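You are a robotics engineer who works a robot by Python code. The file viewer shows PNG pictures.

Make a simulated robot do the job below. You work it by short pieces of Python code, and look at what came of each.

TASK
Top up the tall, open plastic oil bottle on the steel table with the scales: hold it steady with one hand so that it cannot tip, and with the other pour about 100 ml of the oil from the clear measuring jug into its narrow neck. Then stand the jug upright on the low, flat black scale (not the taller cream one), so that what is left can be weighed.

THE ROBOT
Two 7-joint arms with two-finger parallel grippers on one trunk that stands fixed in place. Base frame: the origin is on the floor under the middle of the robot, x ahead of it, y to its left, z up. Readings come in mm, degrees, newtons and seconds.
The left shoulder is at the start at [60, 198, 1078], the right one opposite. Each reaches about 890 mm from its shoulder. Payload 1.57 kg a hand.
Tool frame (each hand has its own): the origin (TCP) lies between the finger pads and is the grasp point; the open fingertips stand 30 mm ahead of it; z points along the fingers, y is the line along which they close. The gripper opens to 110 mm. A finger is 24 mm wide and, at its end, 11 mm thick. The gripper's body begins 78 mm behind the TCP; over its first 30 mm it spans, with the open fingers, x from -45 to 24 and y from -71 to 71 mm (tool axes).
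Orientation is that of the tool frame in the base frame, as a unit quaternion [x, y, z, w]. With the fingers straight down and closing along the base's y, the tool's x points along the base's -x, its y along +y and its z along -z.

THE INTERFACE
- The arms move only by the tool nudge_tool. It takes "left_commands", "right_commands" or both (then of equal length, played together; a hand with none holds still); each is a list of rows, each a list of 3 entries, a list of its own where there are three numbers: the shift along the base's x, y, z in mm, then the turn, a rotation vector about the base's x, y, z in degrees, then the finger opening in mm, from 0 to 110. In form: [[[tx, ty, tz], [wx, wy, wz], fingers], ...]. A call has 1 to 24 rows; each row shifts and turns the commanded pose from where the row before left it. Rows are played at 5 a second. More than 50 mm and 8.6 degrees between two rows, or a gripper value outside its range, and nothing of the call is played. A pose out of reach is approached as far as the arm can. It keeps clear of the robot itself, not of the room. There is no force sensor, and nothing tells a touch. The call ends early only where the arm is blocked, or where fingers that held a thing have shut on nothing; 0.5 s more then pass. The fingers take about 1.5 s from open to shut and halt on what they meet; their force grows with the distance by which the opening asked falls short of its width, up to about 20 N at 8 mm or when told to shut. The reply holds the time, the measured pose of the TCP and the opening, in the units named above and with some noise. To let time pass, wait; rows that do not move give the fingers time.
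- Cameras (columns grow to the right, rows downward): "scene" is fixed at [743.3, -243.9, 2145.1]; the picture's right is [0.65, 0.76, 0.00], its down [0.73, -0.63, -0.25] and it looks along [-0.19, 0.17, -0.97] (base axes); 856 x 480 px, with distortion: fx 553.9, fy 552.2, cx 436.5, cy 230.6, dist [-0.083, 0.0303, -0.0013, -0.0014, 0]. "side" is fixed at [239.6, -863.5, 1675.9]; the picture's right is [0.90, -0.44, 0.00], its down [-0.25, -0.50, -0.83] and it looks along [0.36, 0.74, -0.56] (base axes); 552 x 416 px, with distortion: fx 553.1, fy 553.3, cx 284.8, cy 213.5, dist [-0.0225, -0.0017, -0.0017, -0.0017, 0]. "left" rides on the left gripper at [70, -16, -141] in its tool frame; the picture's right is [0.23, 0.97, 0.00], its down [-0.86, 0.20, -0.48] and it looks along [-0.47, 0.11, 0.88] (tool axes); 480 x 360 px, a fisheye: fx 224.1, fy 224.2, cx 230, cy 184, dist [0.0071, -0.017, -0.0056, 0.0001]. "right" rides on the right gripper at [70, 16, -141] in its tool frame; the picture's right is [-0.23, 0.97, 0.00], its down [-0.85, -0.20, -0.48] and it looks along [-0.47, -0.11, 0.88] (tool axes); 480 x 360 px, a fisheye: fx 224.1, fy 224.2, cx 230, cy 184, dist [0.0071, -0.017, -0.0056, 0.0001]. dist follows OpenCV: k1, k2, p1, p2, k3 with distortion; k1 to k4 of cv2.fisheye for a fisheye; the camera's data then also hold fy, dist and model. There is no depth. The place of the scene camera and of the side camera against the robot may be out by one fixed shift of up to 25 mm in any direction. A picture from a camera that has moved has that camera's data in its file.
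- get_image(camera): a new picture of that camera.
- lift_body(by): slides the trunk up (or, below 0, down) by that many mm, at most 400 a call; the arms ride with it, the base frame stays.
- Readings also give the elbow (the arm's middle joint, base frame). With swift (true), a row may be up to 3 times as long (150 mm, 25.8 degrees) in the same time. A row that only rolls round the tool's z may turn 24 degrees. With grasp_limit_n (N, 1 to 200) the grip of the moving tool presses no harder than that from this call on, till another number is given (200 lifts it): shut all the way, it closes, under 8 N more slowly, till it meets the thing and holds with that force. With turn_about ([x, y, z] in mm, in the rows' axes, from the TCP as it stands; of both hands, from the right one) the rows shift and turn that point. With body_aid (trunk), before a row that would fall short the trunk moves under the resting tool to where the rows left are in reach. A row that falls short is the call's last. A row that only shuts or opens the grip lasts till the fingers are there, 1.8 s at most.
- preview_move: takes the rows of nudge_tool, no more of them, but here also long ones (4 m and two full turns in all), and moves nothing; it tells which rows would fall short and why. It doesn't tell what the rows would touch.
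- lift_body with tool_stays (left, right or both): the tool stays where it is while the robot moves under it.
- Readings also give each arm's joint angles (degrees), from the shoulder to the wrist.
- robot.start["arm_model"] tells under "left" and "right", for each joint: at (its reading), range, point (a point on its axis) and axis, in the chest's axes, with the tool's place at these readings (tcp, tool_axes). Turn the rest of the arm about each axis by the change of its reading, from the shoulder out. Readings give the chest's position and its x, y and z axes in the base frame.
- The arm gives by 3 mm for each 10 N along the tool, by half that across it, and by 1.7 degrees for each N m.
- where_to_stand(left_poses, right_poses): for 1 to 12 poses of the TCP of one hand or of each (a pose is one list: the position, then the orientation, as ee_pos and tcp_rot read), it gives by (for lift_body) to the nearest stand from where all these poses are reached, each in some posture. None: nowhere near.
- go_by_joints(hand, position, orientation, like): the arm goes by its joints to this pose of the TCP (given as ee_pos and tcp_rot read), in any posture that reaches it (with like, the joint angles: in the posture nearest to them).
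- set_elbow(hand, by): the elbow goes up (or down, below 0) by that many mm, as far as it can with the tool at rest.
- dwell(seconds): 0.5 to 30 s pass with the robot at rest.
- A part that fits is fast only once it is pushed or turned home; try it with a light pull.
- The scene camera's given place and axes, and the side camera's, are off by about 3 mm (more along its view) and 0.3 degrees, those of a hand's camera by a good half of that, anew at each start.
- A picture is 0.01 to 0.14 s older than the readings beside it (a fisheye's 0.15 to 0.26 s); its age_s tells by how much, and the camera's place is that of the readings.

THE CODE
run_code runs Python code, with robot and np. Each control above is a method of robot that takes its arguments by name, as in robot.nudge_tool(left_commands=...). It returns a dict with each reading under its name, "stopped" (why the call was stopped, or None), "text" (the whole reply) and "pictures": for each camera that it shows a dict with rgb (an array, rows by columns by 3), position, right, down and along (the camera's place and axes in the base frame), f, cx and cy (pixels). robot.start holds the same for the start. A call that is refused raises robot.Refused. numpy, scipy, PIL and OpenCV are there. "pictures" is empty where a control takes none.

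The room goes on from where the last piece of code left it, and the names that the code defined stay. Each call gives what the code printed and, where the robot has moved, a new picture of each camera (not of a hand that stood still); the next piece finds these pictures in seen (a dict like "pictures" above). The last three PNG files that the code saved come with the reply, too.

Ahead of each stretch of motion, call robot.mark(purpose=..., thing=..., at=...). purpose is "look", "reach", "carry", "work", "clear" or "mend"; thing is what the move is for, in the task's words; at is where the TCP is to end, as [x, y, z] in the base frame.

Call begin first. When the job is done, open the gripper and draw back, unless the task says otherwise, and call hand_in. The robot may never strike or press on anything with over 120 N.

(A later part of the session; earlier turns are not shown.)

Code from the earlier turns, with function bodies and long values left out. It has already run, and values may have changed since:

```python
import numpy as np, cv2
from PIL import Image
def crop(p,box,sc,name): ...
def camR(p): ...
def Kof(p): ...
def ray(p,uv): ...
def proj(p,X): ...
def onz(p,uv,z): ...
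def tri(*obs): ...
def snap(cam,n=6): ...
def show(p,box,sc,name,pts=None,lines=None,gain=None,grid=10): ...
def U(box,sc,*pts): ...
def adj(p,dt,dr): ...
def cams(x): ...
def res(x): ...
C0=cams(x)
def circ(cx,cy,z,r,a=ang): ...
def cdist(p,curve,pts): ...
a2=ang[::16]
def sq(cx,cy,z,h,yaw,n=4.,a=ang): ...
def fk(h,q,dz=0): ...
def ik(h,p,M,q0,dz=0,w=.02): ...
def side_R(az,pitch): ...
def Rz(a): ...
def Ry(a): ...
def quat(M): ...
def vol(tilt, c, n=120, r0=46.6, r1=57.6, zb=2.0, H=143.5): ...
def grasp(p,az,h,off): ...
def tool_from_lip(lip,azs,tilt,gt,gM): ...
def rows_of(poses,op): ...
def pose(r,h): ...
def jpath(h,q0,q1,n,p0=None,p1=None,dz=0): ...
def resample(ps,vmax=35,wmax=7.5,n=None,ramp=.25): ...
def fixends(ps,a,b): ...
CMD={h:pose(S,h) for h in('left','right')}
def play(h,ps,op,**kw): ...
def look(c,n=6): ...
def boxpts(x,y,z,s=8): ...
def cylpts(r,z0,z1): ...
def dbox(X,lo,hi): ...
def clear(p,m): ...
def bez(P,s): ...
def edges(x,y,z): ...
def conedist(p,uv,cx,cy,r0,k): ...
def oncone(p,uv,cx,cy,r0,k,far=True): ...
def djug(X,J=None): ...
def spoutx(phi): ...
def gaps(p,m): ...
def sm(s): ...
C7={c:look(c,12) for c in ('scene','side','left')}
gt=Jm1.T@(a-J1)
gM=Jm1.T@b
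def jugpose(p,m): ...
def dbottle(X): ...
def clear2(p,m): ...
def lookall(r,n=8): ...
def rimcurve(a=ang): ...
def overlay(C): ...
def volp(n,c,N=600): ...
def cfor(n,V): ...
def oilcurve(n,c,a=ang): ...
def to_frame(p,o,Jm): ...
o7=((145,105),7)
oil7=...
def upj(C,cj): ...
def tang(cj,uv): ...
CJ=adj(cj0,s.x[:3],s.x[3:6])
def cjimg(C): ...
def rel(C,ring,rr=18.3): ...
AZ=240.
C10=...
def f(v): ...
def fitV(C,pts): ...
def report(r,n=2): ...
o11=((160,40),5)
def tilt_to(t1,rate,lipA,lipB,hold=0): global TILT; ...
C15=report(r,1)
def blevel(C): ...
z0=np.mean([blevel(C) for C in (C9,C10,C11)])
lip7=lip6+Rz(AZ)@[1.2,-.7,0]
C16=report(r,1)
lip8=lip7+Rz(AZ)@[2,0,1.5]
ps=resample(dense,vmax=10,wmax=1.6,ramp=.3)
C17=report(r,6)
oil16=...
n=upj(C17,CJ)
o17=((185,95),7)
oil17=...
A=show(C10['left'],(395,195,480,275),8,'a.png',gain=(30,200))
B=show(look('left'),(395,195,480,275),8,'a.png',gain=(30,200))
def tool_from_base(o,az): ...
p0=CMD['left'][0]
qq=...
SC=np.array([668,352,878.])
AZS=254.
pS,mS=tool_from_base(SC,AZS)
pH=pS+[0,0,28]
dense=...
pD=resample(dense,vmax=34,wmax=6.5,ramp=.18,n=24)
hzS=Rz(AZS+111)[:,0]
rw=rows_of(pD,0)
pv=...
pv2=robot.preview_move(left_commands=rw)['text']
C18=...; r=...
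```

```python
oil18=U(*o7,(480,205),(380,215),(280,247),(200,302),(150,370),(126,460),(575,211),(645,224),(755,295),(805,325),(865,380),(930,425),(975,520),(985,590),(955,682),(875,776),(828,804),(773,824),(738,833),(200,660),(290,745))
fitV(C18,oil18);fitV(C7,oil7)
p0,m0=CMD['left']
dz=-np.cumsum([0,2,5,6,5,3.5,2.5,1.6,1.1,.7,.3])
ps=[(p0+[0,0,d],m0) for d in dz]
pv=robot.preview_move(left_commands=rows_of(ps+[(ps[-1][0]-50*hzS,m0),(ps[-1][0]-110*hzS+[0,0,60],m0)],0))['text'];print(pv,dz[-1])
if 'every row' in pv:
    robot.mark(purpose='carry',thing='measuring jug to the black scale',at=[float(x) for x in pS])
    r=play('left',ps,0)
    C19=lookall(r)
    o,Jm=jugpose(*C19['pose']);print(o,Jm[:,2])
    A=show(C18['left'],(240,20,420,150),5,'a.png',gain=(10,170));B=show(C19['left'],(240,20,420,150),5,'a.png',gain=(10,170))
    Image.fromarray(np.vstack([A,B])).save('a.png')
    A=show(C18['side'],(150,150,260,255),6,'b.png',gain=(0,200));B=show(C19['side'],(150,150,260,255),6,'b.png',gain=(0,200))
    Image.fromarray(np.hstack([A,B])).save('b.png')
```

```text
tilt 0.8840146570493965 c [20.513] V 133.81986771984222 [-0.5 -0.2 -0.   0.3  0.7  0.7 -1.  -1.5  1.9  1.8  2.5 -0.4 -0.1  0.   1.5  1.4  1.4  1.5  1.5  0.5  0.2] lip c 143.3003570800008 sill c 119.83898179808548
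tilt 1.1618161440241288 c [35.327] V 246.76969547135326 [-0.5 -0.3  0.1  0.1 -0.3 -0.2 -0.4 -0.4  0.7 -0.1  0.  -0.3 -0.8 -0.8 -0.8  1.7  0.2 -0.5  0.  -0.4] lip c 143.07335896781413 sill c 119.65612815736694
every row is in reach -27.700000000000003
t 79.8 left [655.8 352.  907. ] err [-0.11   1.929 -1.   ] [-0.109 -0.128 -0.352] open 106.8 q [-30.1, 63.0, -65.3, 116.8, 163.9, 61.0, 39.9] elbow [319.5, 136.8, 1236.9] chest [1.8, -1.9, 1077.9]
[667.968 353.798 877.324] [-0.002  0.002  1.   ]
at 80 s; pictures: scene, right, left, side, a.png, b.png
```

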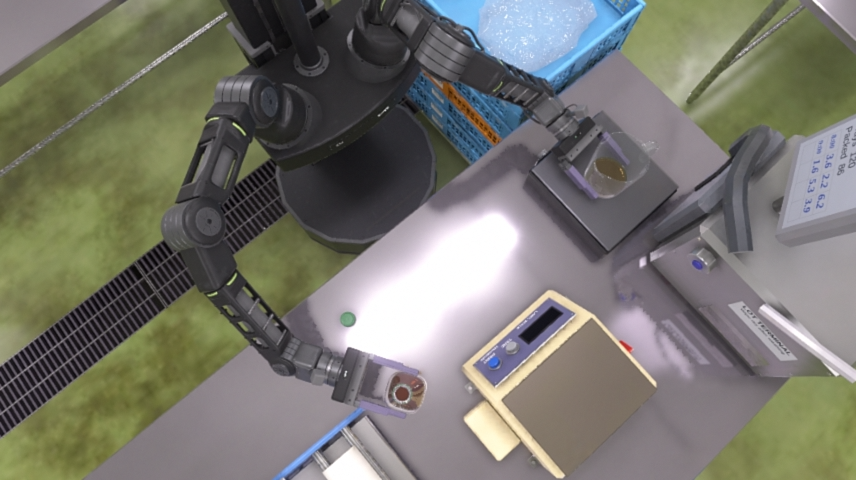

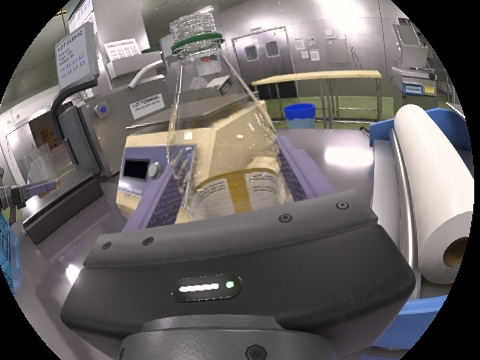

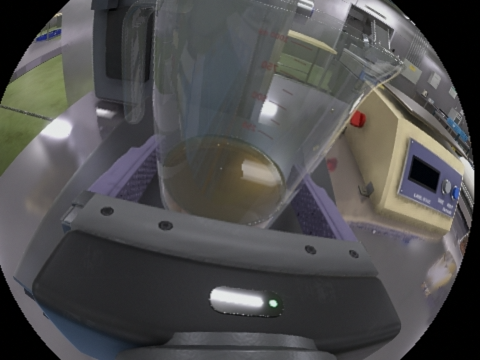

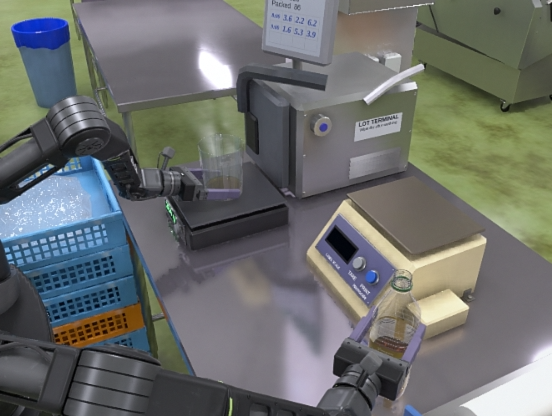

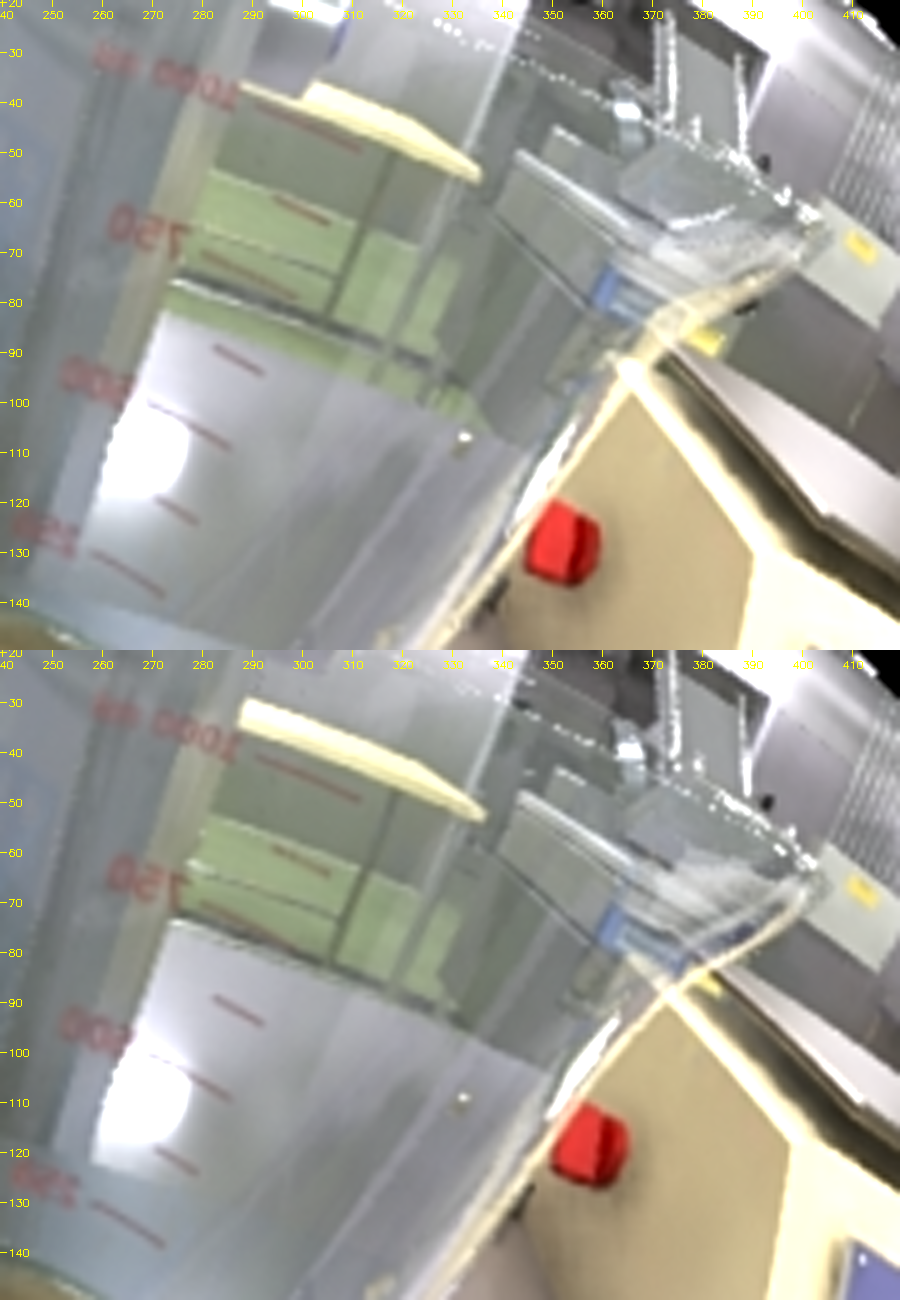

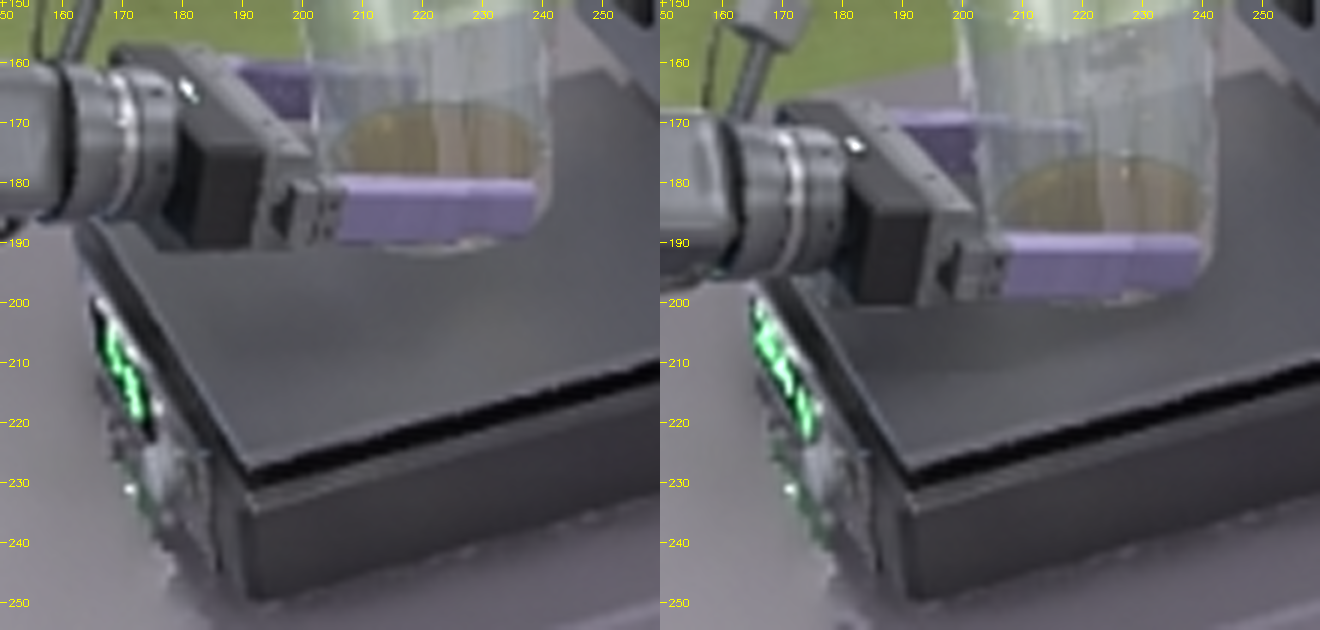

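```python
p0,m0=CMD['left']
zt=C19['pose'][1][:,2]; hz=np.array([zt[0],zt[1],0]);hz/=np.linalg.norm(hz)
first=[(p0-d*hz,m0) for d in (0,0,0,0,2,7,15,26,40)]
pa=first[-1][0]; pe=p0-112*hz+[0,0,115]
ss=[.12,.26,.41,.56,.7,.82,.91,.97,1.]
ps=first+[(bez([pa,pa-62*hz,pe],s),m0) for s in ss]
pv=robot.preview_move(left_commands=rows_of(ps,110))['text'];print(pv)
if 'every row' in pv:
    robot.mark(purpose='clear',thing='measuring jug',at=[float(x) for x in pe])
    r=play('left',ps,110)
    C20=lookall(r,4)
    show(C20['side'],(130,90,310,260),6,'b.png',gain=(0,200))
    show(C20['scene'],(520,90,690,260),6,'c.png',gain=(0,200))
```

```text
every row is in reach
t 83.6 left [ 544.6  342.2 1021.9] err [ 0.274  1.773 -1.1  ] [-0.024  0.036 -0.286] open 110.2 q [-59.0, 38.8, -91.8, 141.3, 147.4, 56.3, 34.9] elbow [192.3, 142.7, 1358.0] chest [-0.1, -0.8, 1080.2]
at 84 s; pictures: scene, right, left, side, b.png, c.png
```

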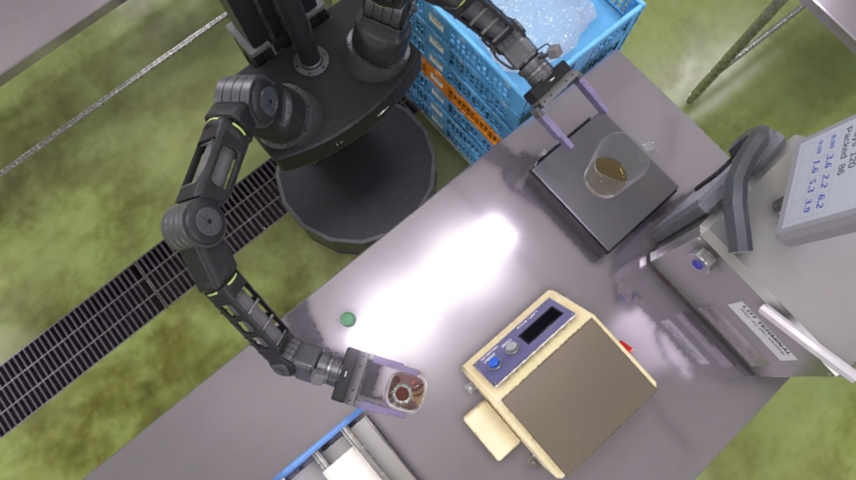

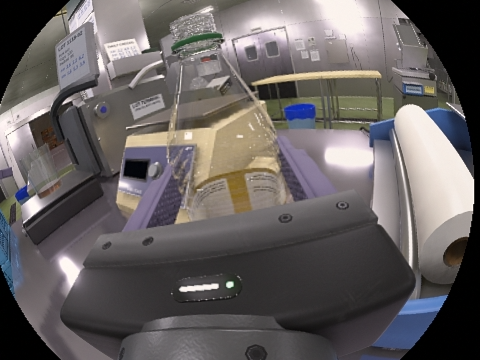

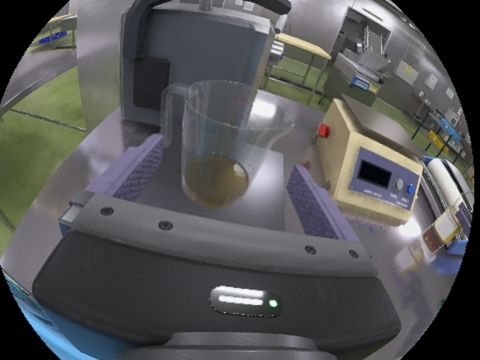

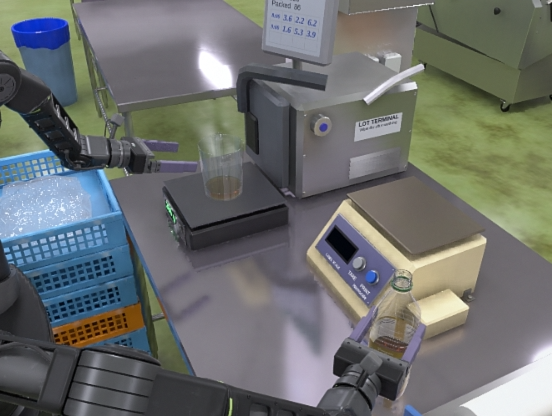

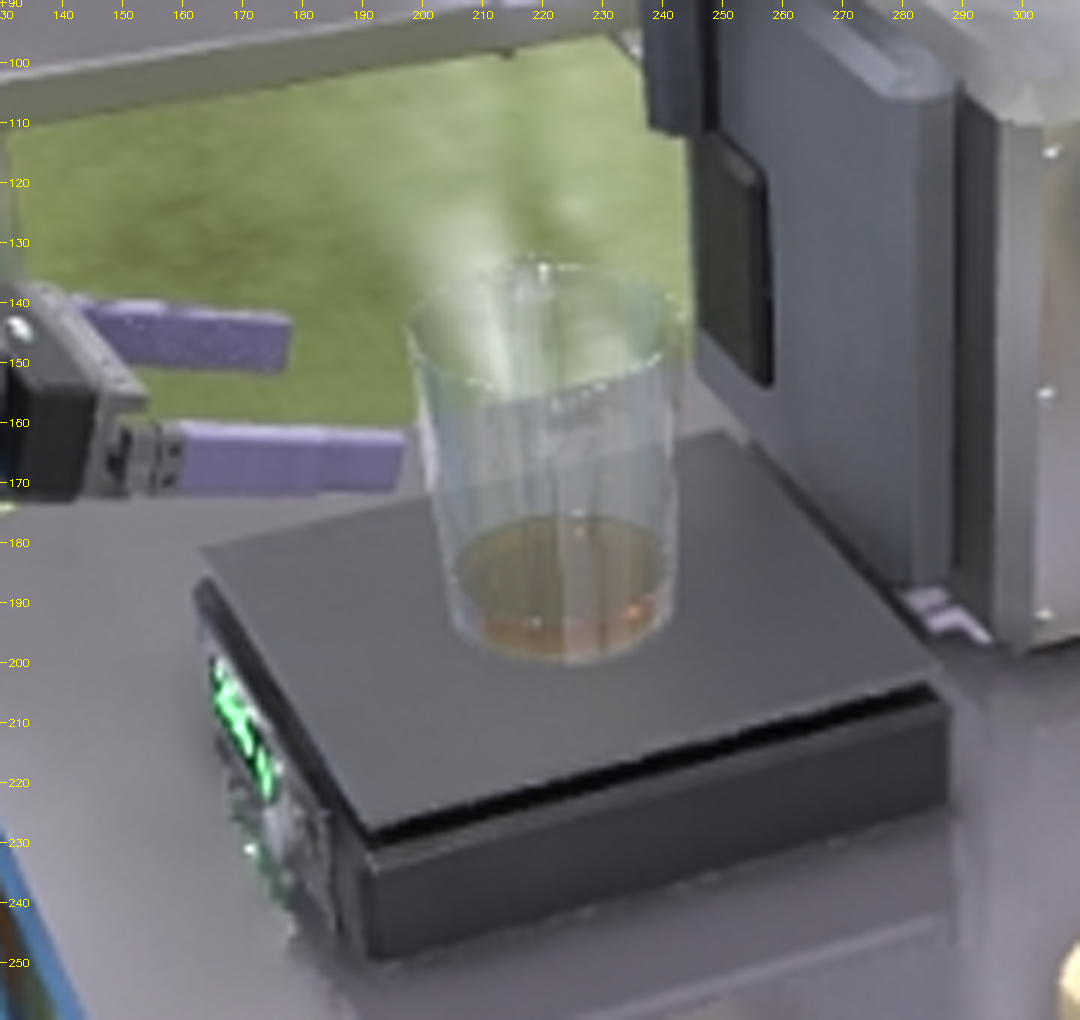

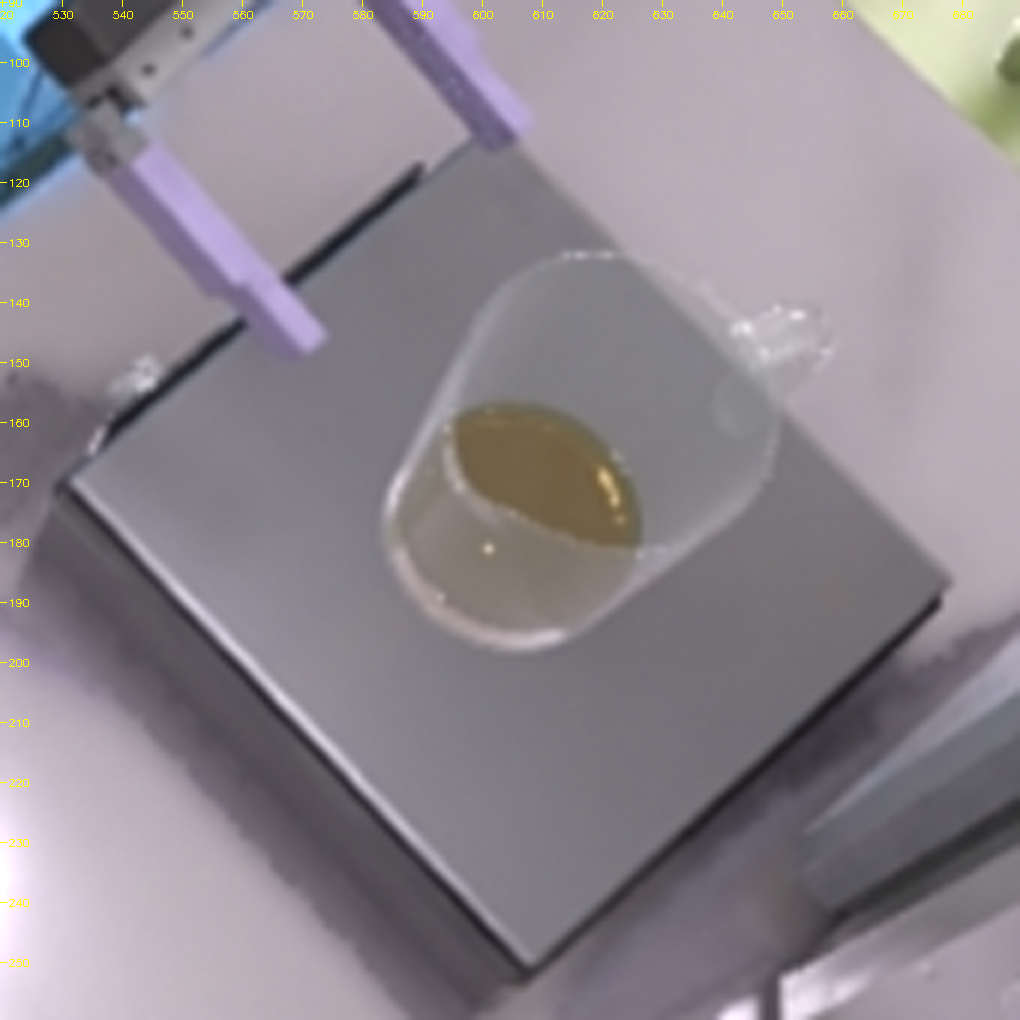

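```python
p0,m0=pose(r,'right')
pe=p0-135*m0[:,2]+[0,0,25]
ps=[(p0,m0)]*3+resample([(p0,m0),(pe,m0)],vmax=26,ramp=.4)
pv=robot.preview_move(right_commands=rows_of(ps,110))['text'];print(pv)
if 'every row' in pv:
    robot.mark(purpose='clear',thing='oil bottle',at=[float(x) for x in pe])
    r=play('right',ps,110)
    C21=lookall(r,6)
    A=show(C0['side'],(325,260,455,416),5,'a.png');B=show(C21['side'],(325,260,455,416),5,'a.png')
    Image.fromarray(np.hstack([A,B])).save('a.png')
    A=show(C0['scene'],(320,270,560,480),3,'b.png',grid=20);B=show(C21['scene'],(320,270,560,480),3,'b.png',grid=20)
    Image.fromarray(np.hstack([A,B])).save('b.png')
    print('bottle level rise mm',blevel(C21)-z0)
```

```text
every row is in reach
t 86.9 right [ 614.4 -411.3  981.4] err [-1.115  1.236  0.986] [ 0.055  0.101 -0.054] open 109.6 q [60.2, 40.7, 19.9, 91.2, 80.3, 64.8, 34.8] elbow [182.0, -448.5, 1212.1] chest [-0.4, -0.9, 1080.2]
bottle level rise mm 20.0238139250514
at 87 s; pictures: scene, right, side, a.png, b.png
```

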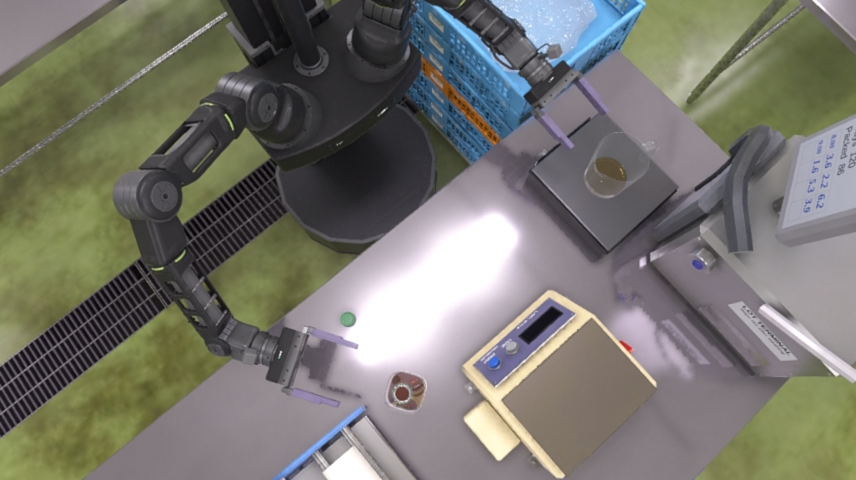

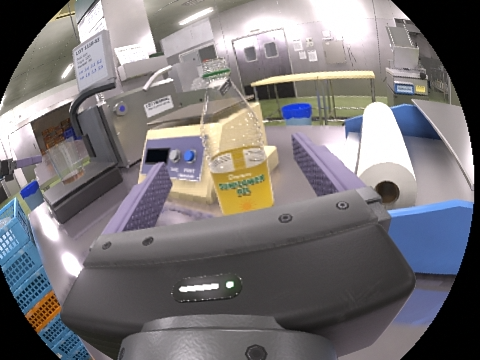

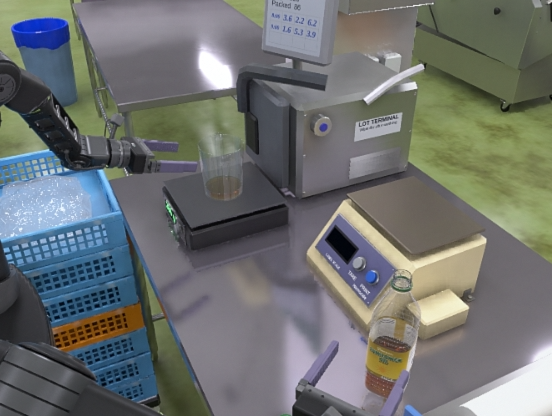

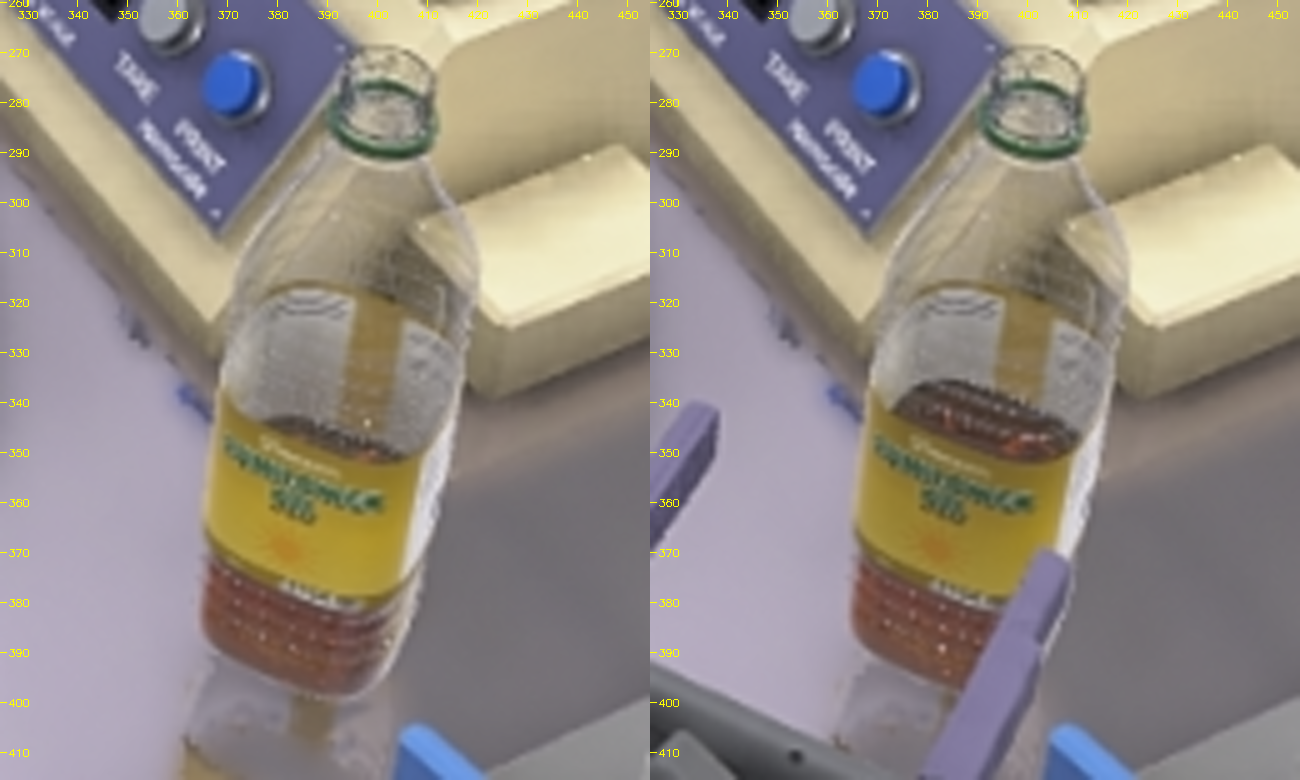

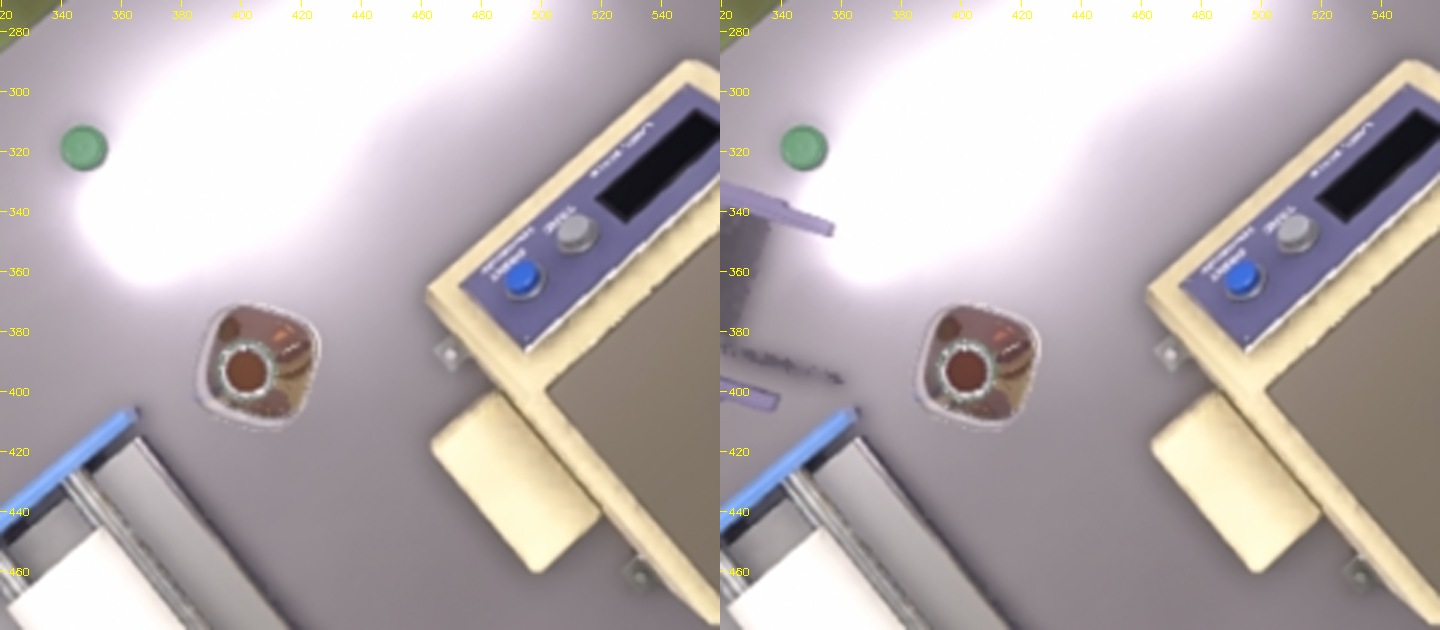

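Request:
hand_in()

```text
Handed in.
```

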